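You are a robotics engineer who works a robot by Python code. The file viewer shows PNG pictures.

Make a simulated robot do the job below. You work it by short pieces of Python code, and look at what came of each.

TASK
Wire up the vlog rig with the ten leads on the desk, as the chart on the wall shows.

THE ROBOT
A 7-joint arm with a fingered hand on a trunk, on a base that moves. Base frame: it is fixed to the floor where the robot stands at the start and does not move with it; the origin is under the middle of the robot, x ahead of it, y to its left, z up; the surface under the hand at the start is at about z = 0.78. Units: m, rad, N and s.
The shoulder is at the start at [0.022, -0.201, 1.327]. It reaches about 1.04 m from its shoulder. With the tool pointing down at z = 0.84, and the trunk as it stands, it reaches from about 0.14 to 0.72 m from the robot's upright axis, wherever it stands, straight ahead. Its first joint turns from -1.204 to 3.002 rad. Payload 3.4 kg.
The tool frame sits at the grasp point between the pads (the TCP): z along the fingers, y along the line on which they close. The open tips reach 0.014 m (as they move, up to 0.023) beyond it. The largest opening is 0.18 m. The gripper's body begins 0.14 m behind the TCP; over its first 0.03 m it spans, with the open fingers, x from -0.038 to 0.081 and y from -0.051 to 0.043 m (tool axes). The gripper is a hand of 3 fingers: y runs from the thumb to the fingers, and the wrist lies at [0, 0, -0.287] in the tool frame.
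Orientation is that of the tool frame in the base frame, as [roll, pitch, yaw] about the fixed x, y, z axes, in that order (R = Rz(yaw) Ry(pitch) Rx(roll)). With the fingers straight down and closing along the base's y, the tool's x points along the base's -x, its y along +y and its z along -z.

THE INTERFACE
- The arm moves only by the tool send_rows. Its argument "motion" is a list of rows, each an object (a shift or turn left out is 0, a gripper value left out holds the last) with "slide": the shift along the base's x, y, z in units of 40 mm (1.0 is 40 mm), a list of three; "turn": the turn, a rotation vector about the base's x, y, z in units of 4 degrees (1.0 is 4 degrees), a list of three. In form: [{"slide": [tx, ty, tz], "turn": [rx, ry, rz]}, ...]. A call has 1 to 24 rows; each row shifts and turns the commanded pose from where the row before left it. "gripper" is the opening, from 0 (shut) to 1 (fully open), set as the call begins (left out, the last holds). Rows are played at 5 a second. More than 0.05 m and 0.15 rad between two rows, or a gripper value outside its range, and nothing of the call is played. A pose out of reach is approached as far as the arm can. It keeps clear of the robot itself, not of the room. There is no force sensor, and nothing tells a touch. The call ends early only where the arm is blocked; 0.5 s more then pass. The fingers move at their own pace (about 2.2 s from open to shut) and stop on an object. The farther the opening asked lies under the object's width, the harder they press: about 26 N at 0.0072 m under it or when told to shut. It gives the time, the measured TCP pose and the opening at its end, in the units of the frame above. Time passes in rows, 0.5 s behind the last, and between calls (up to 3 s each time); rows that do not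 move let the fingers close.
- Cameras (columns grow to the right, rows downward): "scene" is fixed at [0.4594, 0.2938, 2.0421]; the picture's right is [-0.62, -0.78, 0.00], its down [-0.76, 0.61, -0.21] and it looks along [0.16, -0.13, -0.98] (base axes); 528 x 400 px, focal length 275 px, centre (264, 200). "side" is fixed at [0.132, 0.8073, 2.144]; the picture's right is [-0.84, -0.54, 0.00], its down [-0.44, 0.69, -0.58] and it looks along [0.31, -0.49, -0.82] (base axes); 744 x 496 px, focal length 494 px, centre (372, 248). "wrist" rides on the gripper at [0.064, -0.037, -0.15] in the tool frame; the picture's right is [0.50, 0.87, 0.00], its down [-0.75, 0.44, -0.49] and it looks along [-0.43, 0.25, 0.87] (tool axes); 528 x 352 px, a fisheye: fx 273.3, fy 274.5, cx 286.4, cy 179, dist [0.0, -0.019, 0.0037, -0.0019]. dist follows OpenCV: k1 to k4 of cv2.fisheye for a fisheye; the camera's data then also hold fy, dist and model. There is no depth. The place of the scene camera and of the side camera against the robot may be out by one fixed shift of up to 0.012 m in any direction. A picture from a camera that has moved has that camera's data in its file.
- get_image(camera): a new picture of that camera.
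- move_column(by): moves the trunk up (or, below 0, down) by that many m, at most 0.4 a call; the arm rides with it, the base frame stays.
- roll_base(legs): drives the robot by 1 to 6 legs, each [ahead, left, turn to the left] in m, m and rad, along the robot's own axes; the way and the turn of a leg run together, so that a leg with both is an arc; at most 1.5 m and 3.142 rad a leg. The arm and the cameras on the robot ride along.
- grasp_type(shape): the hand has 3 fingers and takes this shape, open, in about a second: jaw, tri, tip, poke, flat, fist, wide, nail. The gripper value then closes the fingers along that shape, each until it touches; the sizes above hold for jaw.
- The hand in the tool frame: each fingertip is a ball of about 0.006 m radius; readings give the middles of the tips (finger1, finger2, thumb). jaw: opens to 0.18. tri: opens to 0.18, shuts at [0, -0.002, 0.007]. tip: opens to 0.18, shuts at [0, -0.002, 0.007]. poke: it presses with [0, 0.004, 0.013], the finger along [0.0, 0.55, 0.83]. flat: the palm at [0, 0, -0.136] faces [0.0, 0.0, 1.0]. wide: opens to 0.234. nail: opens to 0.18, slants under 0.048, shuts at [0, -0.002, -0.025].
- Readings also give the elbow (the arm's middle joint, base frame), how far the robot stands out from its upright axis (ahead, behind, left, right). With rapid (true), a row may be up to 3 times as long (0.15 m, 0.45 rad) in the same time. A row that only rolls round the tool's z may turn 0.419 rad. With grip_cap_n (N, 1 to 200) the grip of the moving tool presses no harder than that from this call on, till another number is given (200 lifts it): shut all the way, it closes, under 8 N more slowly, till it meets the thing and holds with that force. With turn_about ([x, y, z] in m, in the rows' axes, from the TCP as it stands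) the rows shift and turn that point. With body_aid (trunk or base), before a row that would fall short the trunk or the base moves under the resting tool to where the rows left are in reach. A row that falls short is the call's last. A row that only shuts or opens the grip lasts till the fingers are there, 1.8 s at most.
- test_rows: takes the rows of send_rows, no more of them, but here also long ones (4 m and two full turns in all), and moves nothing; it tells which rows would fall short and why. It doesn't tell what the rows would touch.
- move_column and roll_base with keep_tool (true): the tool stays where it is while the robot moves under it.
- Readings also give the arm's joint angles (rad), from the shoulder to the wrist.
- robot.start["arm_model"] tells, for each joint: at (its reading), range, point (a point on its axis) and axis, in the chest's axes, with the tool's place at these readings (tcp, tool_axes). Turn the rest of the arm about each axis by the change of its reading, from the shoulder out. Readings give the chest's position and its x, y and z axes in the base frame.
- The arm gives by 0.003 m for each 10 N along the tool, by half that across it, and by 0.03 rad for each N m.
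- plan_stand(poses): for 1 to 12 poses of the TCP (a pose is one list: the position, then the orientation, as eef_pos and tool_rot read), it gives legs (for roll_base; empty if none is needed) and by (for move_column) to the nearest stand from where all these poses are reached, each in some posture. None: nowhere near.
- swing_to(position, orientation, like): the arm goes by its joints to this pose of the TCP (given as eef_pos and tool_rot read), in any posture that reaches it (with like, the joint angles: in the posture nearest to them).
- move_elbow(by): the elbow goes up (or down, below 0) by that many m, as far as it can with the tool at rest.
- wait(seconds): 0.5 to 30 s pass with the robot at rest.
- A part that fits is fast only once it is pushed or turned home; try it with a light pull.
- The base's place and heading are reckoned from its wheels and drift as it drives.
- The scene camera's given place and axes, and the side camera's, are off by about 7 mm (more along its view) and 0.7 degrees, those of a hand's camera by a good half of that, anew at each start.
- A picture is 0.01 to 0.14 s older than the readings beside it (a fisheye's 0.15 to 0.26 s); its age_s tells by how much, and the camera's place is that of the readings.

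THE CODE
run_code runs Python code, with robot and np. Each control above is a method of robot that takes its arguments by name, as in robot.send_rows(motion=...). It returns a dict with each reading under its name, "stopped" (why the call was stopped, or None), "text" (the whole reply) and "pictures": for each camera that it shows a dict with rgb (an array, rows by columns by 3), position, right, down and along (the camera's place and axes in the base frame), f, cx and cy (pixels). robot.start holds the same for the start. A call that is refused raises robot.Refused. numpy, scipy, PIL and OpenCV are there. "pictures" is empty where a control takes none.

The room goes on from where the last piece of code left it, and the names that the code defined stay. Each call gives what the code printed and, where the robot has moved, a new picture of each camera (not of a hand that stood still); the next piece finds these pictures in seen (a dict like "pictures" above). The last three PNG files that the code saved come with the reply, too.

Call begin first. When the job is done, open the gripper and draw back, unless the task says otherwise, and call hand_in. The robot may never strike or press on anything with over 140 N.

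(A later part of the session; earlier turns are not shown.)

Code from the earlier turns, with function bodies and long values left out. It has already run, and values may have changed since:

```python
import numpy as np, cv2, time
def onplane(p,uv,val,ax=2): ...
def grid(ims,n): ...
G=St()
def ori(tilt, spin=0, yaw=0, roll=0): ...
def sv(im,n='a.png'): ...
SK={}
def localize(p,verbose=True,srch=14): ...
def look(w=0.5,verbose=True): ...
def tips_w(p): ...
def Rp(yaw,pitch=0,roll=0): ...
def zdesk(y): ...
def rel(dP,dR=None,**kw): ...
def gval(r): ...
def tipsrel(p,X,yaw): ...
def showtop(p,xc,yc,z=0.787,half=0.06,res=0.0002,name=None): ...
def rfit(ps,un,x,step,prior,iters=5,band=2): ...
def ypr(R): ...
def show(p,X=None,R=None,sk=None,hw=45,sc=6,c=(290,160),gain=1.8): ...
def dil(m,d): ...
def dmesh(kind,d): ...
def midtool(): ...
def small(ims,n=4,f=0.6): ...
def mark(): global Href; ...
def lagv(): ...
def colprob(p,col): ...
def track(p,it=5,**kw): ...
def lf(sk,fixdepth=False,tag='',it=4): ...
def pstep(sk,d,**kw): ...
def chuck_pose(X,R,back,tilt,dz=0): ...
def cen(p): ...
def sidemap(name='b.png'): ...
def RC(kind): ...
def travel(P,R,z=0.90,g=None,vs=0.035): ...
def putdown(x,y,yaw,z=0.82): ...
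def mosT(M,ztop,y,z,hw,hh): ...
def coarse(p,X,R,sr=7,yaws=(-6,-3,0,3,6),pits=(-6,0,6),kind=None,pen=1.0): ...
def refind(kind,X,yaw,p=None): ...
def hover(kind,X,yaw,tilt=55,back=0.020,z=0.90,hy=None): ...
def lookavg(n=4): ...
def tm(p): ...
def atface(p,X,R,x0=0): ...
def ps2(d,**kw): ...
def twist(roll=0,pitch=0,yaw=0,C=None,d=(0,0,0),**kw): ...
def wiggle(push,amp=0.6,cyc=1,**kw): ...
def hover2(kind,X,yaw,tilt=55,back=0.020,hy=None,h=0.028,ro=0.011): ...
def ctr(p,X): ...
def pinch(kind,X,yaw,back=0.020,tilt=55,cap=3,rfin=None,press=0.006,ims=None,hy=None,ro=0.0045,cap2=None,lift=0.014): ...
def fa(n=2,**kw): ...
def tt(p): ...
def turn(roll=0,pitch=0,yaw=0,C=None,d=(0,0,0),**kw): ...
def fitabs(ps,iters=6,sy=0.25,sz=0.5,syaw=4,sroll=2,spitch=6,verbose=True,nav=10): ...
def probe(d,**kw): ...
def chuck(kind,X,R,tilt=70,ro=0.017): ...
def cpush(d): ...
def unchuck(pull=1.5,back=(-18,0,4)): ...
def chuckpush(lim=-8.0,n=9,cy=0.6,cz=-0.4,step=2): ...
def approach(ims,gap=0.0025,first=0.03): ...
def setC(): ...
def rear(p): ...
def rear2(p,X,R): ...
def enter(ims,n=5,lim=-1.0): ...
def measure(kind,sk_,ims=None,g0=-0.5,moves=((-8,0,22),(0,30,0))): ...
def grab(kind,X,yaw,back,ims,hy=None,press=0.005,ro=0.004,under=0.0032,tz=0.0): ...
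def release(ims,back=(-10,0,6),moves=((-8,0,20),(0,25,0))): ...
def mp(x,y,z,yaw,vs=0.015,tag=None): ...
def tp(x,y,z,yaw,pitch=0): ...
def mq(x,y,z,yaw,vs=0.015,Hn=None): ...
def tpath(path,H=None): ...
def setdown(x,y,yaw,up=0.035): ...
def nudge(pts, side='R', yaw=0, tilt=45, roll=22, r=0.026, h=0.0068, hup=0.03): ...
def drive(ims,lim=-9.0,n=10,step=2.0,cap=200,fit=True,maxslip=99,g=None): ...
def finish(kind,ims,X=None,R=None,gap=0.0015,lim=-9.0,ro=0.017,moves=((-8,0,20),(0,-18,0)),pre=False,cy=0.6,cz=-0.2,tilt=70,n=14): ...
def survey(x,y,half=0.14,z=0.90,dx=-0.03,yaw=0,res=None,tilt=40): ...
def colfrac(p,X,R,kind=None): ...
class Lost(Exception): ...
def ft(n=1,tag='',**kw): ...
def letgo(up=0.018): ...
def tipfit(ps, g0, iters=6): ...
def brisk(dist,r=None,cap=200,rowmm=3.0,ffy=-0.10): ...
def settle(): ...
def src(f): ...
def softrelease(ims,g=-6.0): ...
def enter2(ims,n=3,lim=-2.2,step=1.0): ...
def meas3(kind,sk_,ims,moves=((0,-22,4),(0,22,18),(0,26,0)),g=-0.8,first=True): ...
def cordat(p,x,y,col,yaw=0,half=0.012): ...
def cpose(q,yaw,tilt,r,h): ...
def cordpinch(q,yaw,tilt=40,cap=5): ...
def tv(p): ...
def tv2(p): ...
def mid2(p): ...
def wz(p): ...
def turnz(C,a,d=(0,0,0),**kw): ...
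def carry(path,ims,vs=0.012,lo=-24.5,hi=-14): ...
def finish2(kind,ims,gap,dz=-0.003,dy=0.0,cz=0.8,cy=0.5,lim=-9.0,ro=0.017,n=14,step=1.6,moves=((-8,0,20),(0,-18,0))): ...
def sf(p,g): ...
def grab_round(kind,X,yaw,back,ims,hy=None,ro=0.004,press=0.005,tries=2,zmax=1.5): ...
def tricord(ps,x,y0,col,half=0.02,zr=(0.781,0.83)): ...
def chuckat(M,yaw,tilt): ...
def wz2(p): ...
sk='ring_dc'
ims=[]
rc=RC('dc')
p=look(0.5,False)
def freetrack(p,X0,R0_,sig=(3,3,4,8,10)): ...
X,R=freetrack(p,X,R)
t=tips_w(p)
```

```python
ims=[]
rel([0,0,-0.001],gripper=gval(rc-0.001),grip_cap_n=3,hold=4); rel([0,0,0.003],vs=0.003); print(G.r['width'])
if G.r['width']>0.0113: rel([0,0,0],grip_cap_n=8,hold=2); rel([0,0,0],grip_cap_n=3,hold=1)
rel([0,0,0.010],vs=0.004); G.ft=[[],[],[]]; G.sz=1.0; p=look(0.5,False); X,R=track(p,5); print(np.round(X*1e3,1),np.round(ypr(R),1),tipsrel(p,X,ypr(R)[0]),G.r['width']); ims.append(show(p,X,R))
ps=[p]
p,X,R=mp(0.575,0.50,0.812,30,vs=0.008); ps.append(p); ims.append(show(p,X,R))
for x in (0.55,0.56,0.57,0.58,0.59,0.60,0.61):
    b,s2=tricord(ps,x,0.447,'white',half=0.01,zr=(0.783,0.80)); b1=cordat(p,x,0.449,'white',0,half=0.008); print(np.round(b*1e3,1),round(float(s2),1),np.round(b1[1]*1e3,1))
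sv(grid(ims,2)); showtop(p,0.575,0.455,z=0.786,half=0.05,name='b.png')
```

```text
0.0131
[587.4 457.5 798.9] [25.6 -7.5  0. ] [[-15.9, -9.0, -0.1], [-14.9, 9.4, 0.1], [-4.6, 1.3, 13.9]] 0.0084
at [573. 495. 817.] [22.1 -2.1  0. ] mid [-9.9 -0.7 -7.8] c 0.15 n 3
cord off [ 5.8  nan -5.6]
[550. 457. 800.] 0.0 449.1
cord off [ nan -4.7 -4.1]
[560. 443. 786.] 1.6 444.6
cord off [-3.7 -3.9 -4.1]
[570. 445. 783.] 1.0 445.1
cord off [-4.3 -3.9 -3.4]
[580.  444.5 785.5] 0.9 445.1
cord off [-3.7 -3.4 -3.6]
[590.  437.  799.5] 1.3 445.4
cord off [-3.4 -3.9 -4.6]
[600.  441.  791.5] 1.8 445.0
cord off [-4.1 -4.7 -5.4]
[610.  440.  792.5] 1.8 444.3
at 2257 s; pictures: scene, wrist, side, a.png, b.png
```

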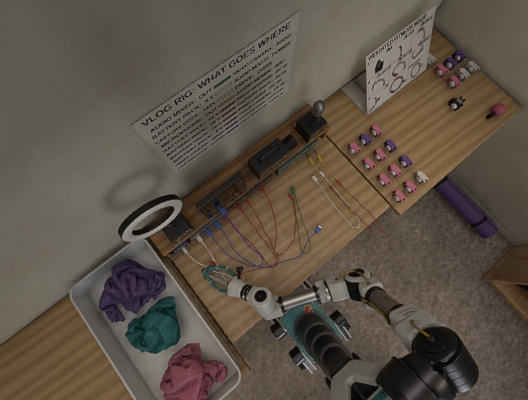

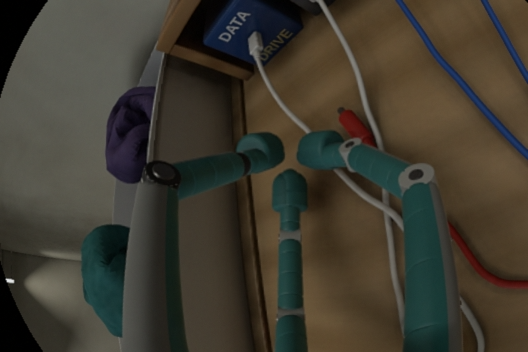

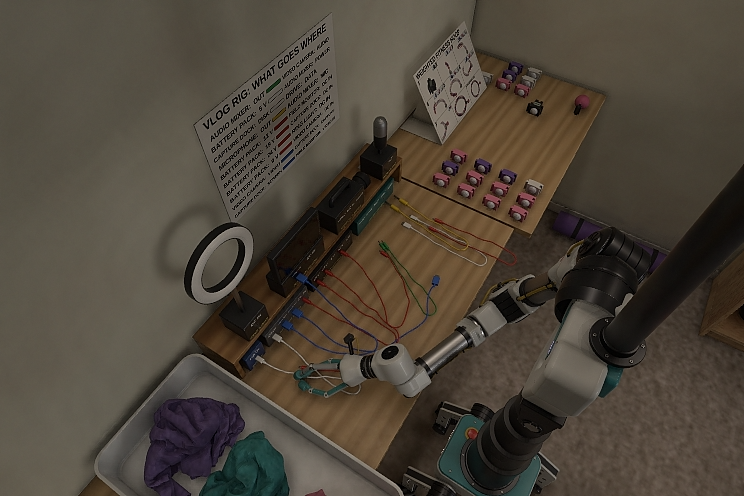

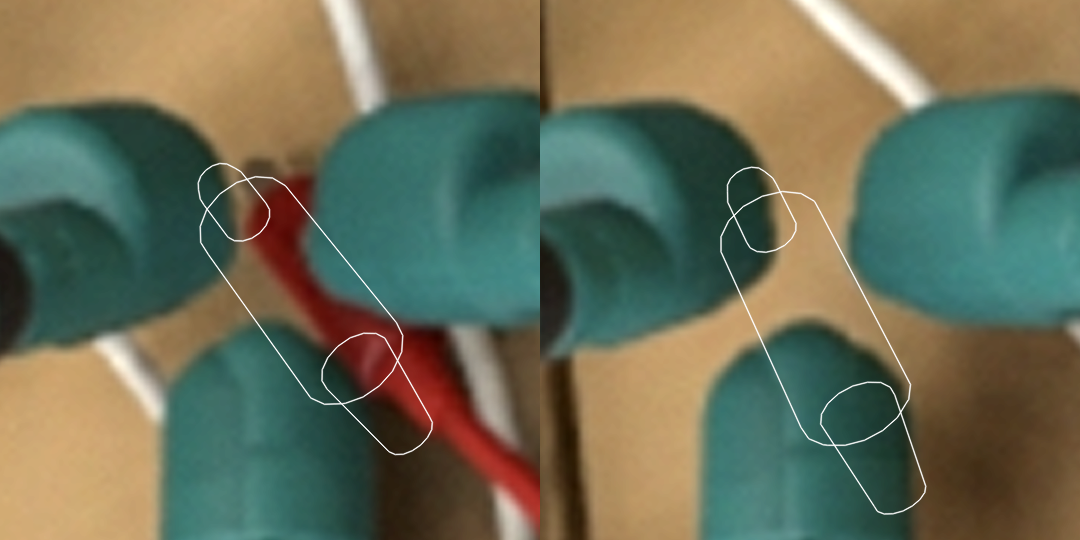

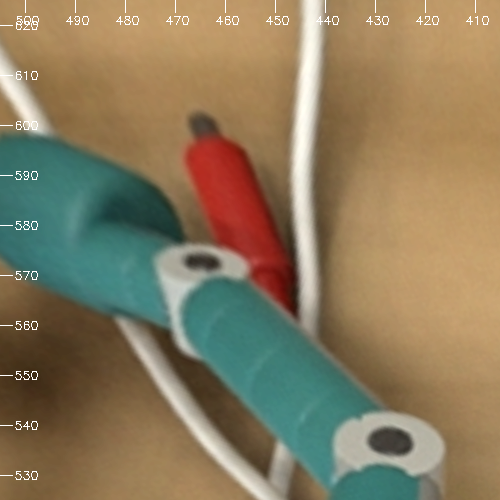

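```python
rel([0,0,0.04],vs=0.012,gripper=gval(0.07),grip_cap_n=200); look(0.5,False)
travel([0.53,0.49,0.885],ori(35,90,0),z=0.88,g=gval(0.075)); ps=[look(0.5,False)]
o1=showtop(ps[0],0.53,0.43,z=0.786,half=0.09,res=0.0003)
rel([0.0,-0.09,0.0],vs=0.015); ps.append(look(0.5,False)); o2=showtop(ps[1],0.53,0.43,z=0.786,half=0.09,res=0.0003)
sv(grid([o1,o2],2))
X,yaw=refind('dc',[0.593,0.461],20)
for x,y in ((0.555,0.445),(0.54,0.437),(0.525,0.43),(0.51,0.42),(0.49,0.41),(0.47,0.39)):
    a,s=tricord(ps,x,y,'red',zr=(0.783,0.81)); print(np.round(a*1e3,1),round(float(s),1))
```

```text
found [591.8 461.  787.1] 23.2 cost 0.33 nlm 15
[555.  445.5 787. ] 0.8
[540. 437. 785.] 1.1
[525.  428.5 786. ] 0.7
[510. 417. 795.] 0.5
[490.  403.5 809. ] 0.3
[470. 394. 787.] 1.1
at 2265 s; pictures: scene, wrist, side, a.png
```

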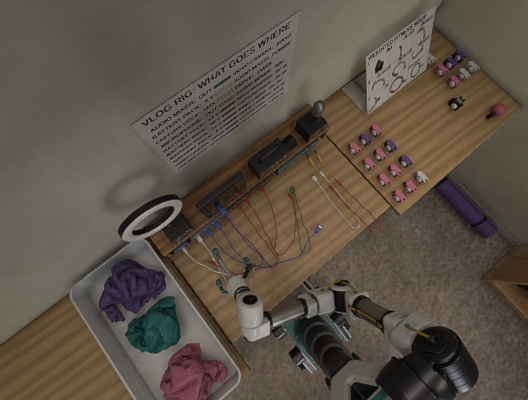

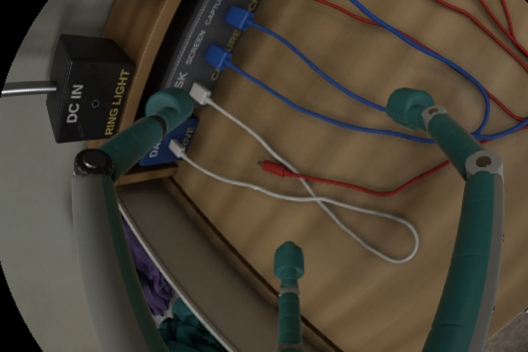

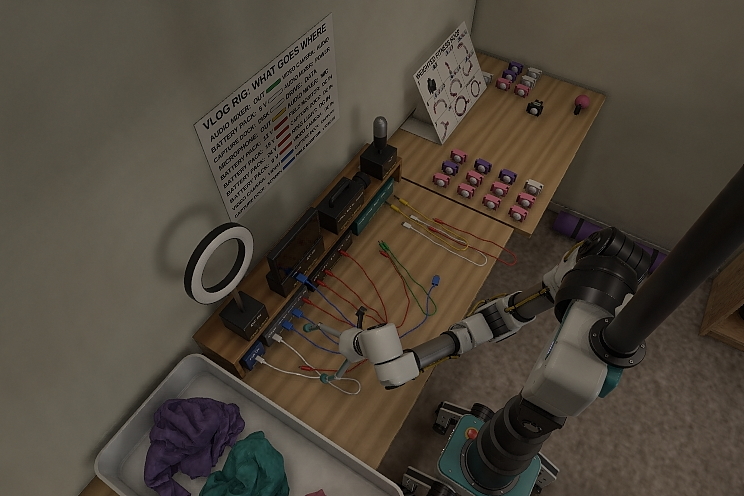

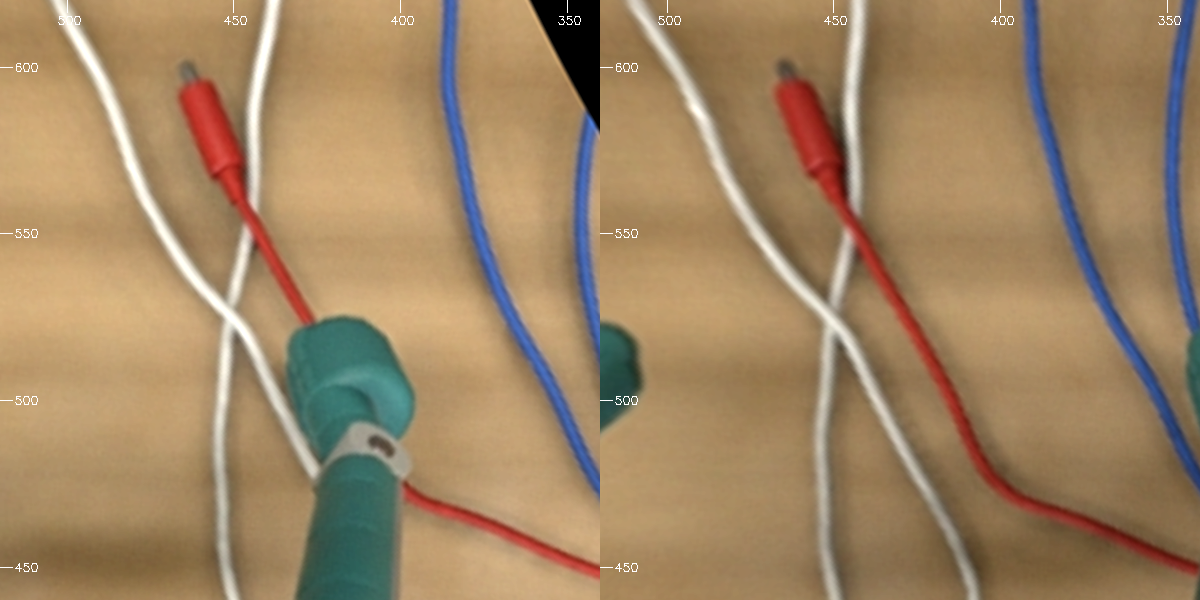

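```python
p=nudge([(0.617,0.457),(0.612,0.428),(0.585,0.427)],side='R',h=0.0095,roll=26)
X,yaw=hover2('dc',[0.592,0.461],23,back=0.021); p=G.p
showtop(p,0.575,0.455,z=0.786,half=0.05,name='b.png')
```

```text
tip over [616.6 456.8 804.6] other [616.5 497.4 824.2]
down [617.1 457.5 791.4]
at [610.8 428.8 790.8]
at [585.2 426.1 791.7]
found [591.1 451.1 787.1] 26.6 cost 0.16 nlm 7
at 2280 s; pictures: scene, wrist, side, b.png
```

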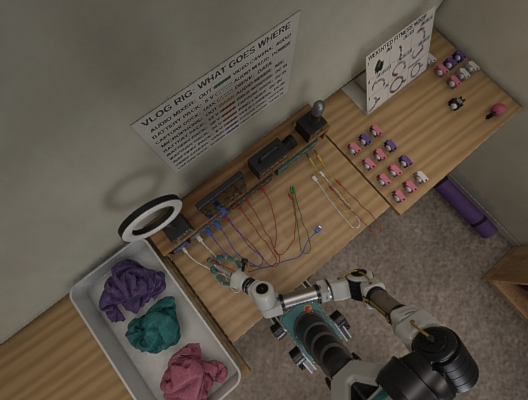

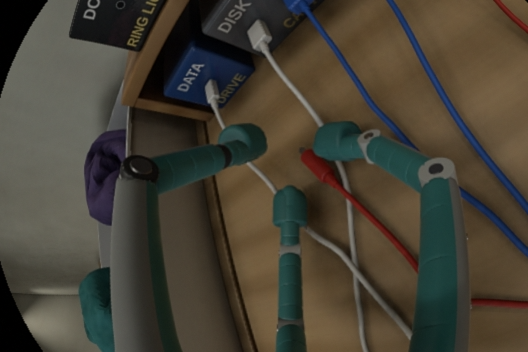

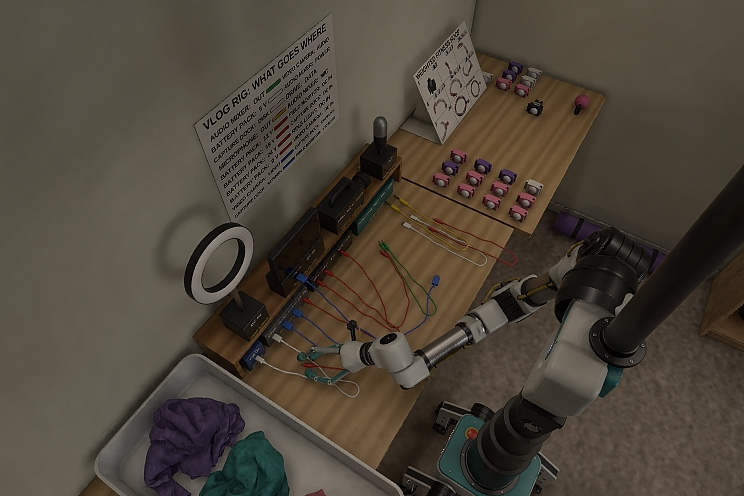

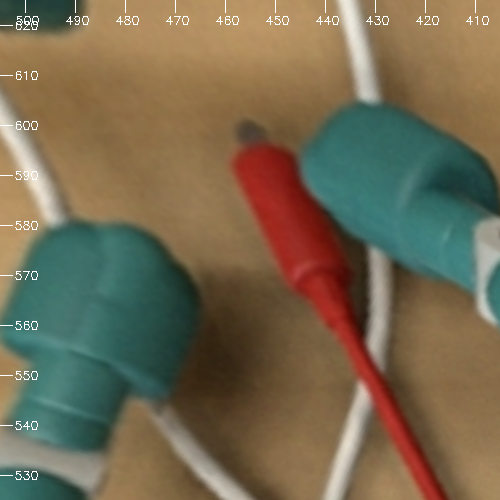

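```python
p=nudge([(0.597,0.4385),(0.588,0.447),(0.579,0.449)],side='R',h=0.0066,roll=26,yaw=20)
X,yaw=hover2('dc',[0.583,0.465],45,back=0.021); p=G.p
showtop(p,0.575,0.455,z=0.786,half=0.05,name='b.png')
```

```text
tip over [596.3 438.2 802.8] other [583.3 477.6 823.5]
down [600.  438.9 789.8]
at [587.5 446.3 788.2]
at [579.9 449.3 787.4]
found [581.6 465.4 787.2] 33.4 cost 0.15 nlm 3
at 2295 s; pictures: scene, wrist, side, b.png
```

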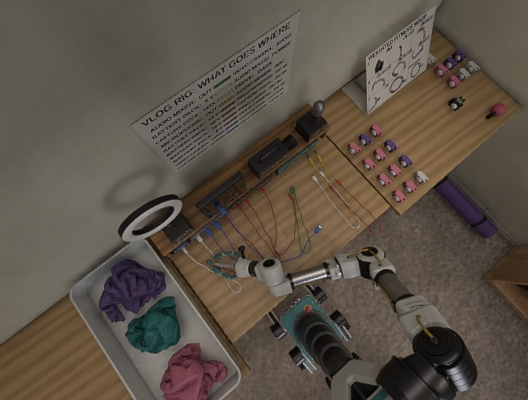

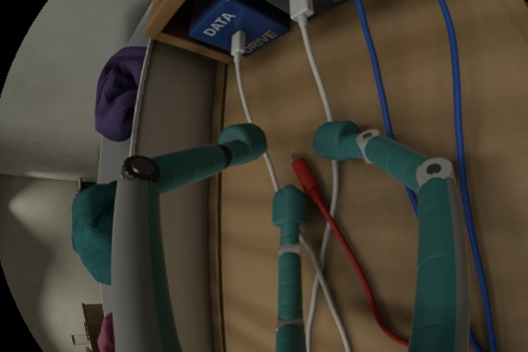

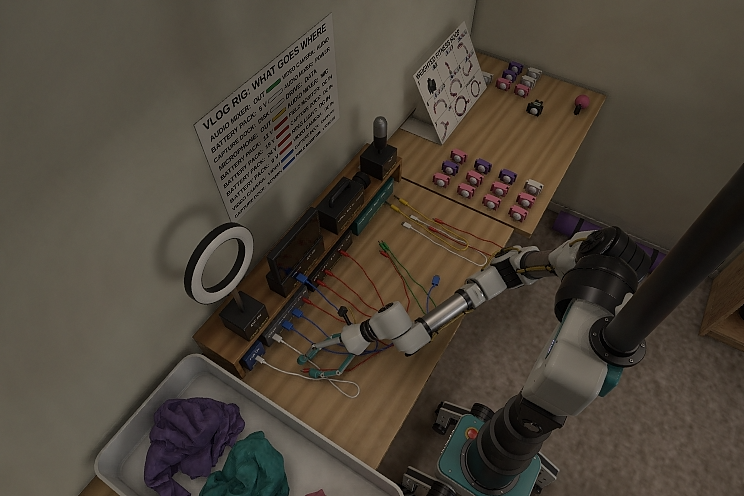

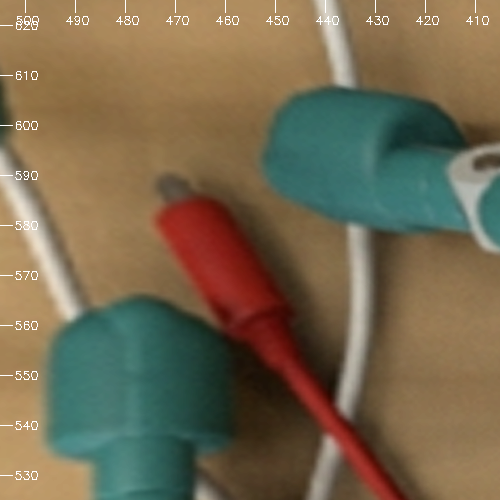

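```python
ims=[]
Xf,Rf=pinch('dc',X,yaw,back=0.021,cap=3,ims=ims,press=0.0055,lift=0,ro=0.003)
mark()
def st(tag):
    global X,R,p
    p=look(0.5,False); X,R=freetrack(p,Xf,Rf); t=tips_w(p)
    print(tag,'tips h',np.round((t[:,2]-zdesk(0.45))*1e3,1),'plug h %.1f'%((X[2]-zdesk(0.45))*1e3),np.round(ypr(R),1),tipsrel(p,X,ypr(R)[0]),G.r['width'],tt(p),'lag',np.round(lagv(),1)); ims.append(show(p,X,R))
rel([0,0,-0.0025],vs=0.003,grip_cap_n=200,hold=1); st('press')
rel([0,0,-0.0005],gripper=gval(rc-0.0027),hold=4); st('squeeze')
small(ims,4,0.75)
```

```text
down [[-21.2, -12.6, 2.9], [-20.6, 13.7, 3.0], [-8.4, 0.6, 21.7]]
shut 0.0109 [[-20.2, -11.1, 3.1], [-19.7, 9.7, 1.6], [-13.8, 1.4, 11.3]] [-1.09 -0.45 -0.  ] 2.0 lag [-0.3 -1.3  0.8]
    [ 0.9 -0.6  1.2 -1.4  4.1 -0.1] 0.201
    [-0.6 -1.1  3.5 -0.1 -0.5  0.1] 0.212
    [-1.  -1.1  4.3 -0.7 -2.1  0.1] 0.257
press tips h [ 8.3  6.4 16. ] plug h 7.9 [33.8  4.1  0. ] [[-20.2, -8.5, 0.4], [-20.2, 11.2, -1.5], [-14.8, 1.0, 8.2]] 0.0091 [[10.0, 1.4, 6.0], [-9.7, 3.0, 7.0], [0.4, -8.0, 5.9]] lag [-0.3  0.1  1.7]
    [ 2.2  0.2 -0.2 -2.2  5.2 -0.1] 0.205
    [-0.2 -0.9  3.4 -0.3  0.5  0.2] 0.202
    [-2.5 -1.7  6.3 -0.5 -1.1  0.3] 0.254
squeeze tips h [10.3  9.7 16.3] plug h 8.9 [35.   0.5 -0. ] [[-17.5, -8.1, 1.4], [-16.1, 10.9, 0.9], [-11.9, 2.6, 7.5]] 0.0058 [[10.3, -0.4, 5.6], [-8.7, -0.5, 6.7], [-0.5, -8.4, 6.5]] lag [0.4 1.  2.4]
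at 2310 s; pictures: scene, wrist, side, a.png
```

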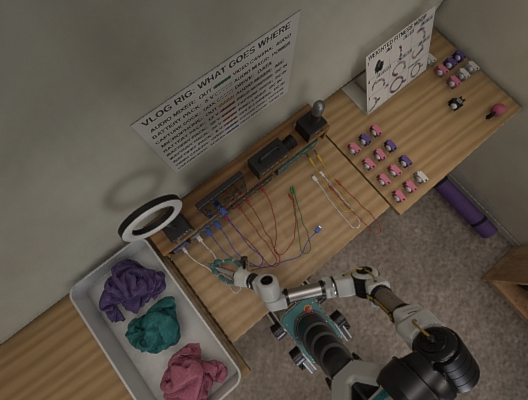

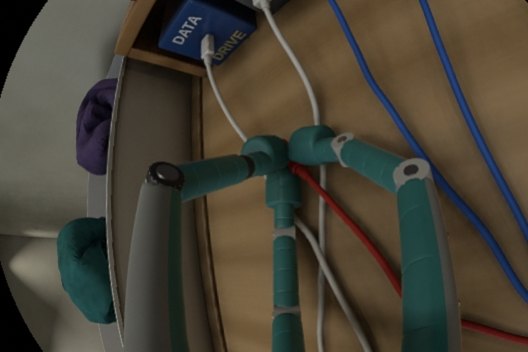

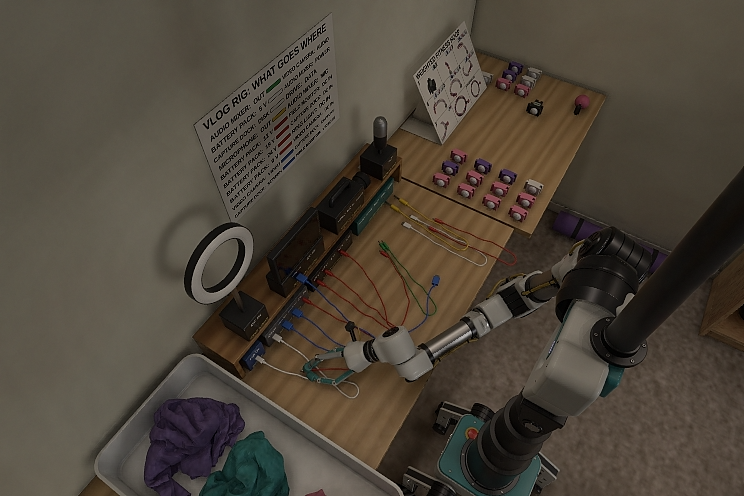

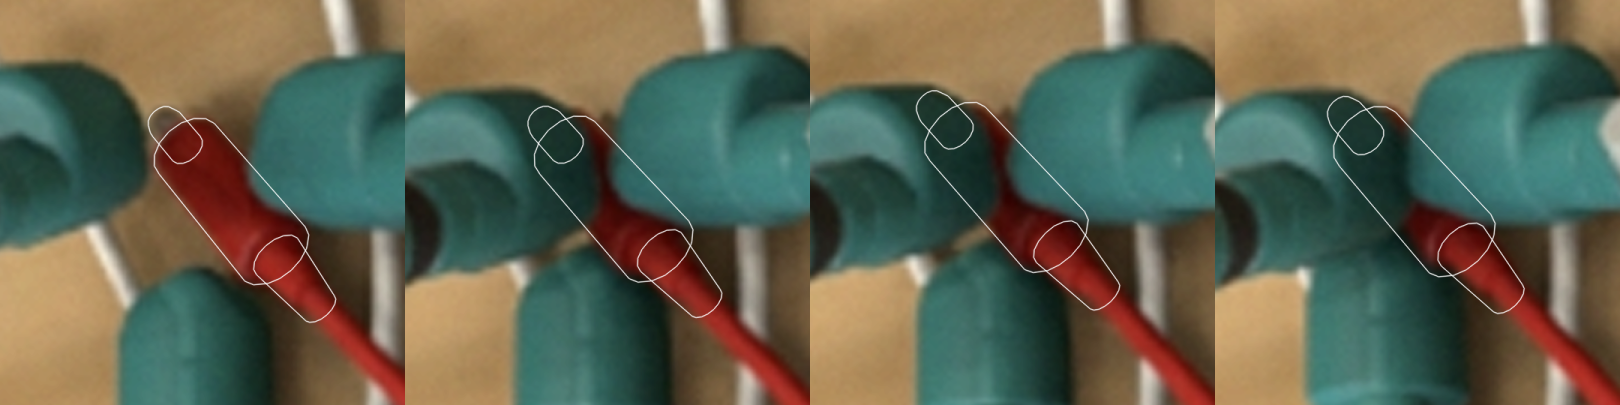

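```python
ims=[]
rel([0,0,0.003],vs=0.003,grip_cap_n=3,hold=1); p=letgo(0.02); rel([0,0,0],gripper=gval(rc+0.009),hold=1); p=look(0.5,False)
X,yaw=refind('dc',Xf,ypr(Rf)[0]); showtop(p,0.575,0.455,z=0.786,half=0.05,name='b.png')
```

```text
found [583.2 464.9 787.2] 34.4 cost 0.13 nlm 3
at 2315 s; pictures: scene, wrist, side, b.png
```

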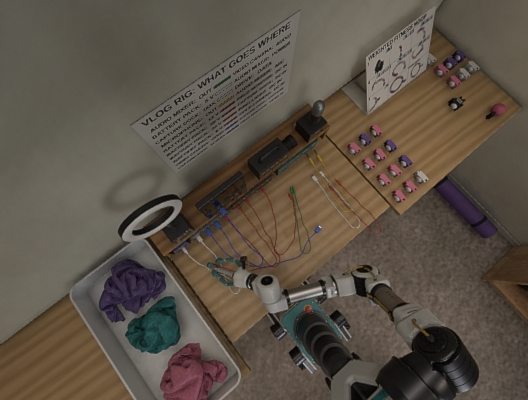

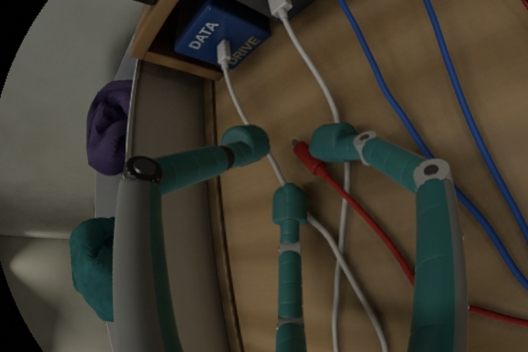

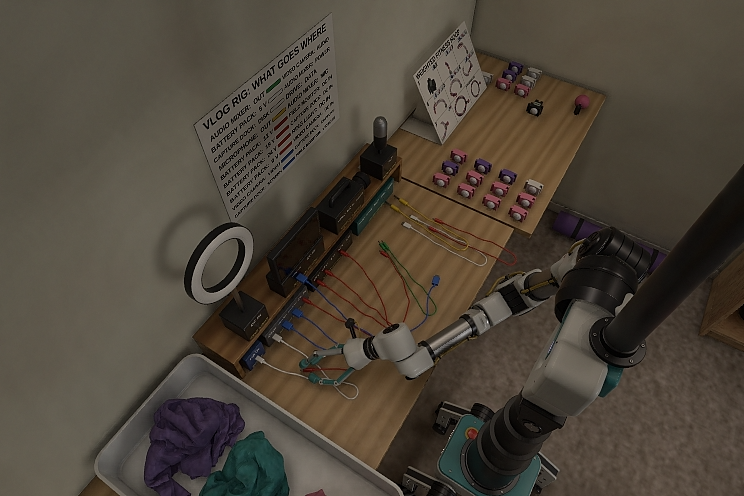

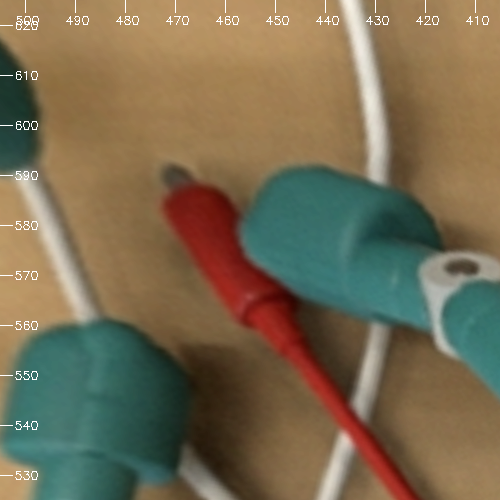

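```python
ims=[]; G.sz=1.0
p,X,R=grab_round('dc',X,yaw,0.0212,ims,ro=0.0035,press=0.0058,tries=3)
print(tt(p))
small(ims,4,0.7)
```

```text
down [[-22.1, -12.3, 4.0], [-22.2, 13.3, 3.7], [-8.1, 0.4, 22.2]]
shut 0.0098 [[-18.9, -11.0, 0.9], [-18.3, 10.6, 1.2], [-12.2, 0.1, 11.1]] [-2.16  0.88 -0.  ] 1.7 lag [-0.9 -0.6  0.1]
w 0.0071
lifted tip [-126.04    7.37 -140.63] ypr [32.8 -1.2 -0.1] mid [-20.1   0.9   0.6] dl -0.02 cost 0.15 nlm 4 t 2329
[[-20.2, -10.1, 1.2], [-19.9, 11.9, 1.0], [-11.2, 1.6, 15.2]] col 1.0 w 0.0099
[[10.7, 5.7, 7.3], [-11.3, 5.4, 8.0], [-0.8, -11.1, 6.8]]
at 2329 s; pictures: scene, wrist, side, a.png
```

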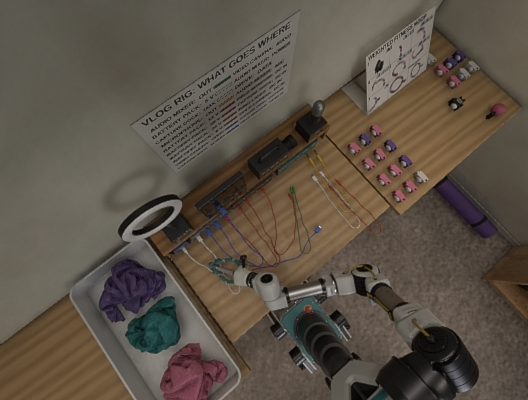

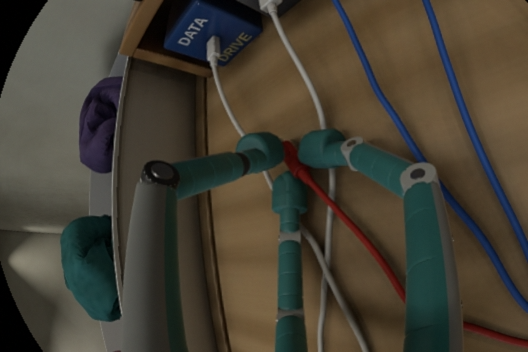

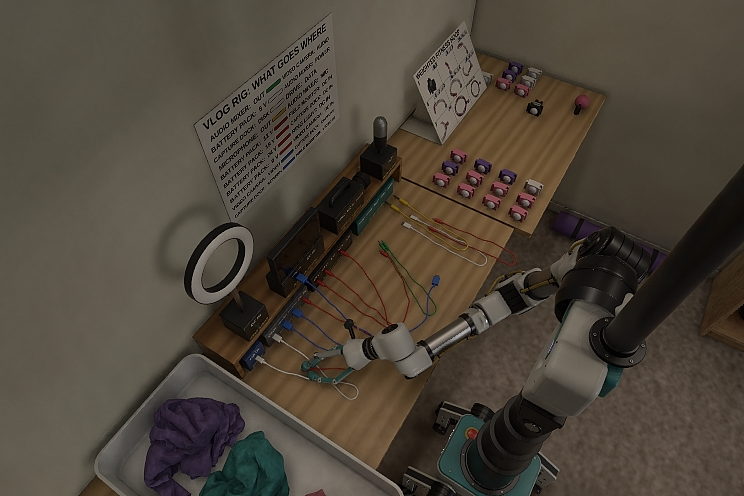

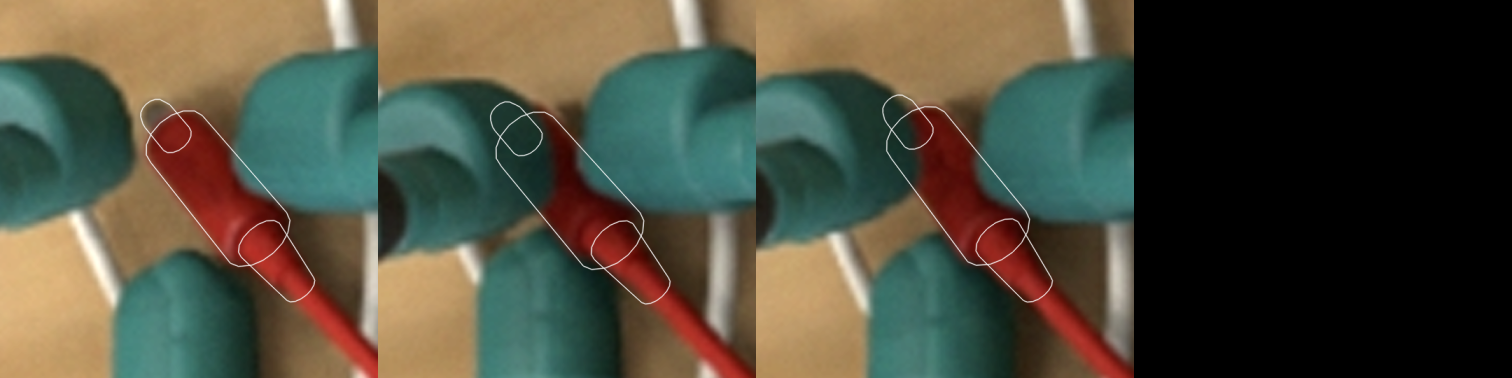

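```python
def carry(path,ims,vs=0.012,lo=-24.5,hi=-14,sc=3.0):
    for q in path:
        p,X,R=mp(*q,vs=vs); m=R.T@(p['Pt']+p['Rt']@midtool()-X)*1e3; f=colfrac(p,X,R); ims.append(show(p,X,R)); t=np.array(tt(p)); print('       ',t.tolist(),G.r['width'])
        if f<0.4 or not lo<m[0]<hi or abs(m[2])>3 or abs(ypr(R)[1])>14 or abs(t[0,1]-t[1,1])>sc: print('CHECK',f,m); return None
    return p,X,R
ims=[]
o=carry([(0.63,0.495,0.83,33),(0.675,0.54,0.85,33),(0.665,0.50,0.885,25),(0.665,0.472,0.915,14)],ims)
small(ims,4,0.7)
```

```text
at [629. 495. 833.] [34.3  1.2 -0. ] mid [-20.6   0.5  -0.5] c 0.24 n 5
        [[11.4, 5.8, 6.7], [-10.3, 4.9, 7.1], [-0.8, -11.1, 6.8]] 0.0105
at [675. 541. 851.] [34.5 -1.8  0. ] mid [-20.3   0.6  -0.6] c 0.17 n 7
        [[10.7, 5.7, 7.4], [-10.7, 5.8, 6.1], [-0.8, -11.1, 6.8]] 0.0103
at [666. 499. 884.] [23.6  0.4  0. ] mid [-20.6   0.7  -0.6] c 0.20 n 14
        [[9.8, 5.1, 7.1], [-10.2, 5.8, 7.7], [-0.8, -11.1, 6.8]] 0.0097
at [664. 473. 914.] [15.2  0.2  0. ] mid [-20.9   0.7  -0.3] c 0.36 n 15
        [[10.5, 5.4, 7.0], [-9.6, 5.6, 6.7], [-0.8, -11.1, 6.8]] 0.0098
at 2338 s; pictures: scene, wrist, side, a.png
```

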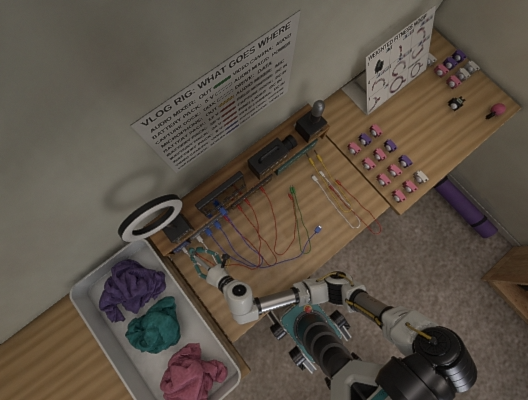

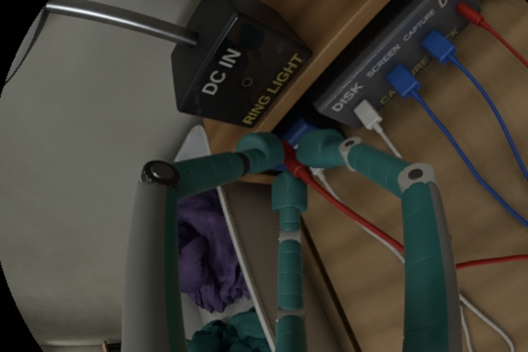

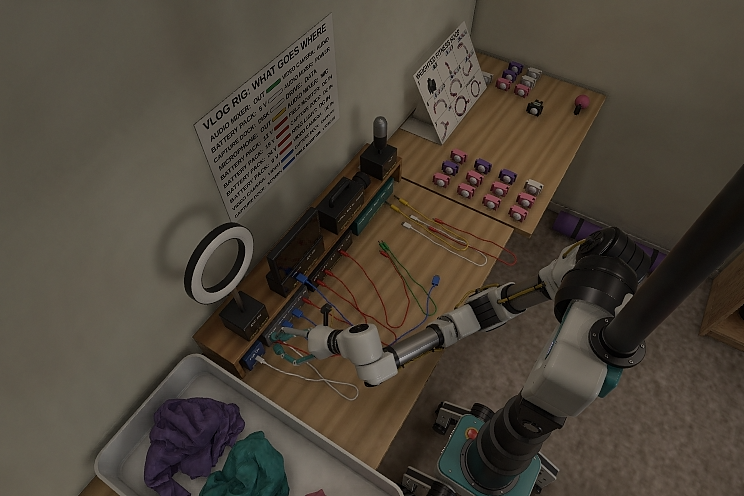

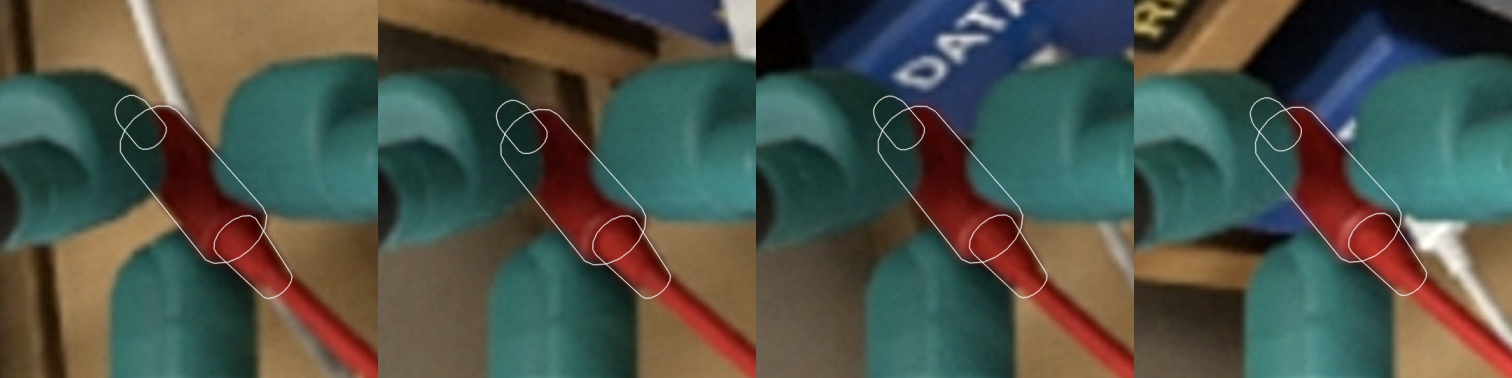

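```python
ims=[]
o=carry([(0.682,0.464,0.931,3)],ims,vs=0.008)
ims=[show(G.p,*o[1:],sk,c=ctr(G.p,SK[sk]),hw=15,sc=18,gain=3.5)]
p,X,R=approach(ims,first=0.014); print(tipsrel(p,X,ypr(R)[0]), G.r['width'])
sv(grid(ims,2))
```

```text
at [682. 465. 934.] [3.8 1.1 0. ] mid [-21.1   0.4  -0.4] c 0.32 n 14
        [[10.5, 5.4, 7.0], [-10.7, 6.4, 7.6], [-0.8, -11.1, 6.8]] 0.0102
far tip [-12.46  -1.09  -1.08] ypr [-1.1  2.4 -0.1] mid [-21.6   0.5  -0. ] oc [-13.   -1.3  -0.6   0.7] lag [13.2 -1.9 -3.6] c 0.31 n 14 t 2341
8 tip [-7.02 -0.57 -1.58] ypr [-1.5 -2.9 -0.1] mid [-21.4   0.6   0.2] oc [-8.1 -1.1 -0.5  1.6] lag [5.9 0.8 2.5] c 0.28 n 17 t 2342
3 tip [-4.63  0.97  0.44] ypr [ 3.9  1.8 -0.1] mid [-20.5   0.8   0.3] oc [-4.7  0.9  0.5  0.1] lag [5.2 0.  2.3] c 0.30 n 15 t 2344
al tip [-5.05  2.49  3.01] ypr [ 2.7  4.6 -0.1] mid [-18.9   0.4  -0.3] oc [-3.5  3.2  1.5 -2.3] lag [4.5 0.6 2.5] c 0.37 n 12 t 2346
al tip [-2.09 -0.29 -1.63] ypr [-0.7 -1.7 -0.1] mid [-19.2   0.6   0.1] oc [-3.3 -0.8 -0.3  1.8] lag [4.6 0.9 2. ] c 0.52 n 15 t 2349
Traceback (most recent call last):
  File "code266", line 4, in <module>
    p,X,R=approach(ims,first=0.014); print(tipsrel(p,X,ypr(R)[0]), G.r['width'])
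          ~~~~~~~~^^^^^^^^^^^^^^^^^
  File "code127", line 16, in approach
    p,X,R=ft(2,'al')
          ~~^^^^^^^^
  File "code166", line 10, in ft
    if f<0.3: raise Lost('plug not seen in the grip %.2f'%f)
              ^^^^^^^^^^^^^^^^^^^^^^^^^^^^^^^^^^^^^^^^^^^^^^
Lost: plug not seen in the grip 0.00
at 2349 s; pictures: scene, wrist, side
```

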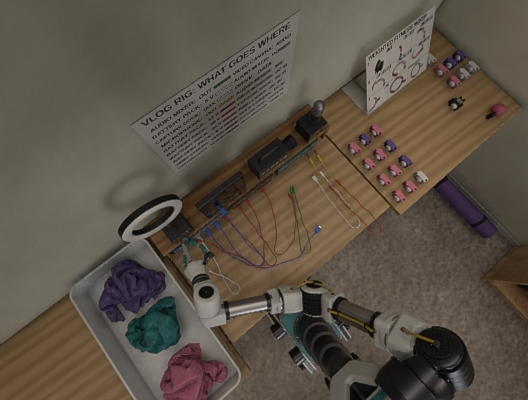

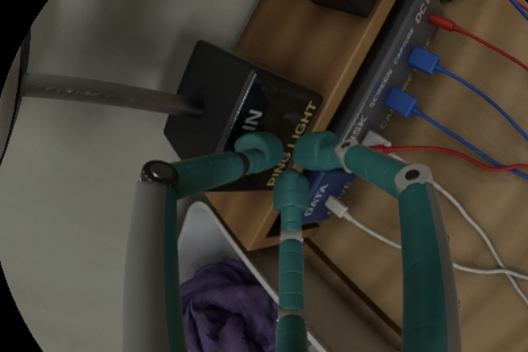

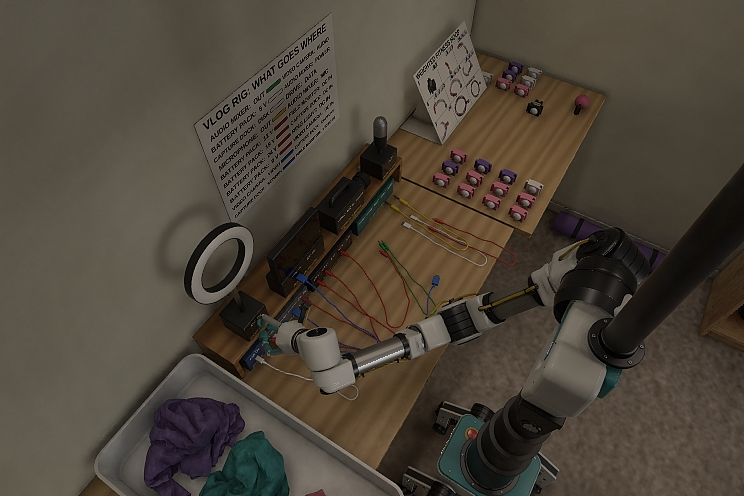

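```python
print(tt(G.p),G.r['width']); im0=ims[0]; ims=[im0]
rel([-0.02,0,0.0],vs=0.012,gripper=gval(0.06),grip_cap_n=200); ps=[look(0.5,False)]
for d in ((0,-0.05,0.0),(0,0.02,0.05),(-0.01,0.06,-0.04)):
    rel(d,vs=0.015); ps.append(look(0.5,False))
for q in ps:
    print(q['nlm'],np.round(q['sd'],2)); ims.append(show(q,None,None,sk,c=ctr(q,SK[sk]),hw=15,sc=18,gain=3.5))
small(ims,5,0.65)
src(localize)
```

```text
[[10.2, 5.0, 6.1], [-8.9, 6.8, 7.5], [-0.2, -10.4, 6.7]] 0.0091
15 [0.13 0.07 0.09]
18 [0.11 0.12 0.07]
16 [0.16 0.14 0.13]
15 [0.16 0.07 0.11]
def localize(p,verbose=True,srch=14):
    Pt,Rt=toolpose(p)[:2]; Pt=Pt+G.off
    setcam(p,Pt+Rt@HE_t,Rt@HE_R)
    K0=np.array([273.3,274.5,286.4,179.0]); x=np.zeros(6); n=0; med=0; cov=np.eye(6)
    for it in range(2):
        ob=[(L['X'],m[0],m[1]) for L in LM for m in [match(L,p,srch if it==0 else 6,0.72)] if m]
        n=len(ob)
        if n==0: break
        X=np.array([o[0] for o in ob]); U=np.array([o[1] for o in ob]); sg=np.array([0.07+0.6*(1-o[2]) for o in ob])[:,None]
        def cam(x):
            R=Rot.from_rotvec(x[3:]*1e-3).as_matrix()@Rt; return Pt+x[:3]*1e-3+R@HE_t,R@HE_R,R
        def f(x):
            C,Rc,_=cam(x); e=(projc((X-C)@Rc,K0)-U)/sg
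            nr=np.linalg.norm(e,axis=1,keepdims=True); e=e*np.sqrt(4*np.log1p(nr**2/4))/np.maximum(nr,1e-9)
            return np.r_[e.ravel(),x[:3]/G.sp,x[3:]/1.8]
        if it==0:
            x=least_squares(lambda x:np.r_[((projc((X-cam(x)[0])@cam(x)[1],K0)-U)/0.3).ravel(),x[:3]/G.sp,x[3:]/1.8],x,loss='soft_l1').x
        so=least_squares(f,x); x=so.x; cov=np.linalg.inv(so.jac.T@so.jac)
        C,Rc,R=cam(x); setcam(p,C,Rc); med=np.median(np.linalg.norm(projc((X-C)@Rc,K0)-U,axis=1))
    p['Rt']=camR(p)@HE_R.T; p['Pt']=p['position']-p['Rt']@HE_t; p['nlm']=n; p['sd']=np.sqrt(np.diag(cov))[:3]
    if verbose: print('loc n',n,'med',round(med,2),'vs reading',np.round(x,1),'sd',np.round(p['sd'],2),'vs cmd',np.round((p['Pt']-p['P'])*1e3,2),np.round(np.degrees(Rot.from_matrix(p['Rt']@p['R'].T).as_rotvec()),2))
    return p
at 2356 s; pictures: scene, wrist, side, a.png
```

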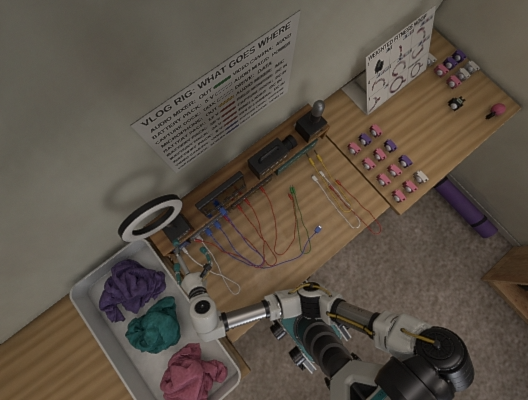

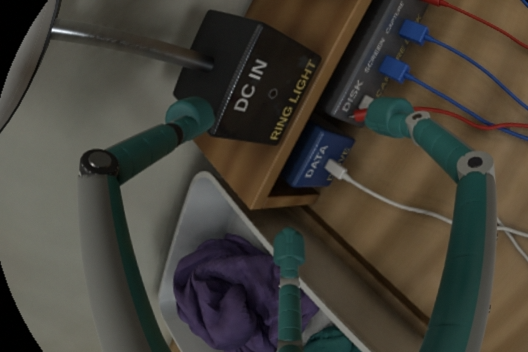

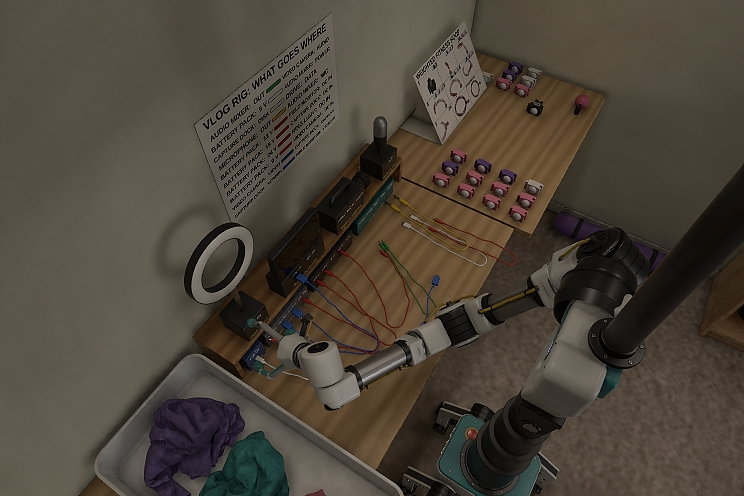

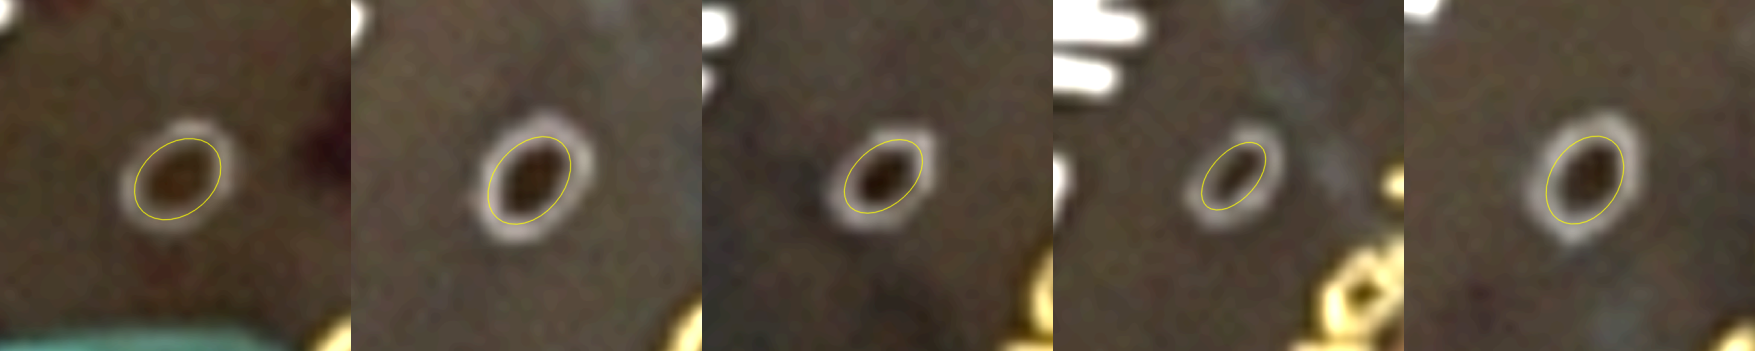

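```python
ims=[]
travel([0.62,0.47,0.90],ori(45,90,0),z=0.92,g=gval(0.07)); ps=[look(0.5,False)]
for d in ((0.01,-0.055,-0.01),(0.01,0.085,0.0)):
    rel(d,vs=0.015); ps.append(look(0.5,False))
sv(grid([show(q,hw=56,sc=5,c=ctr(q,np.array([0.67,0.435,0.82]))) for q in ps],3))
```

```text
at 2364 s; pictures: scene, wrist, side, a.png
```

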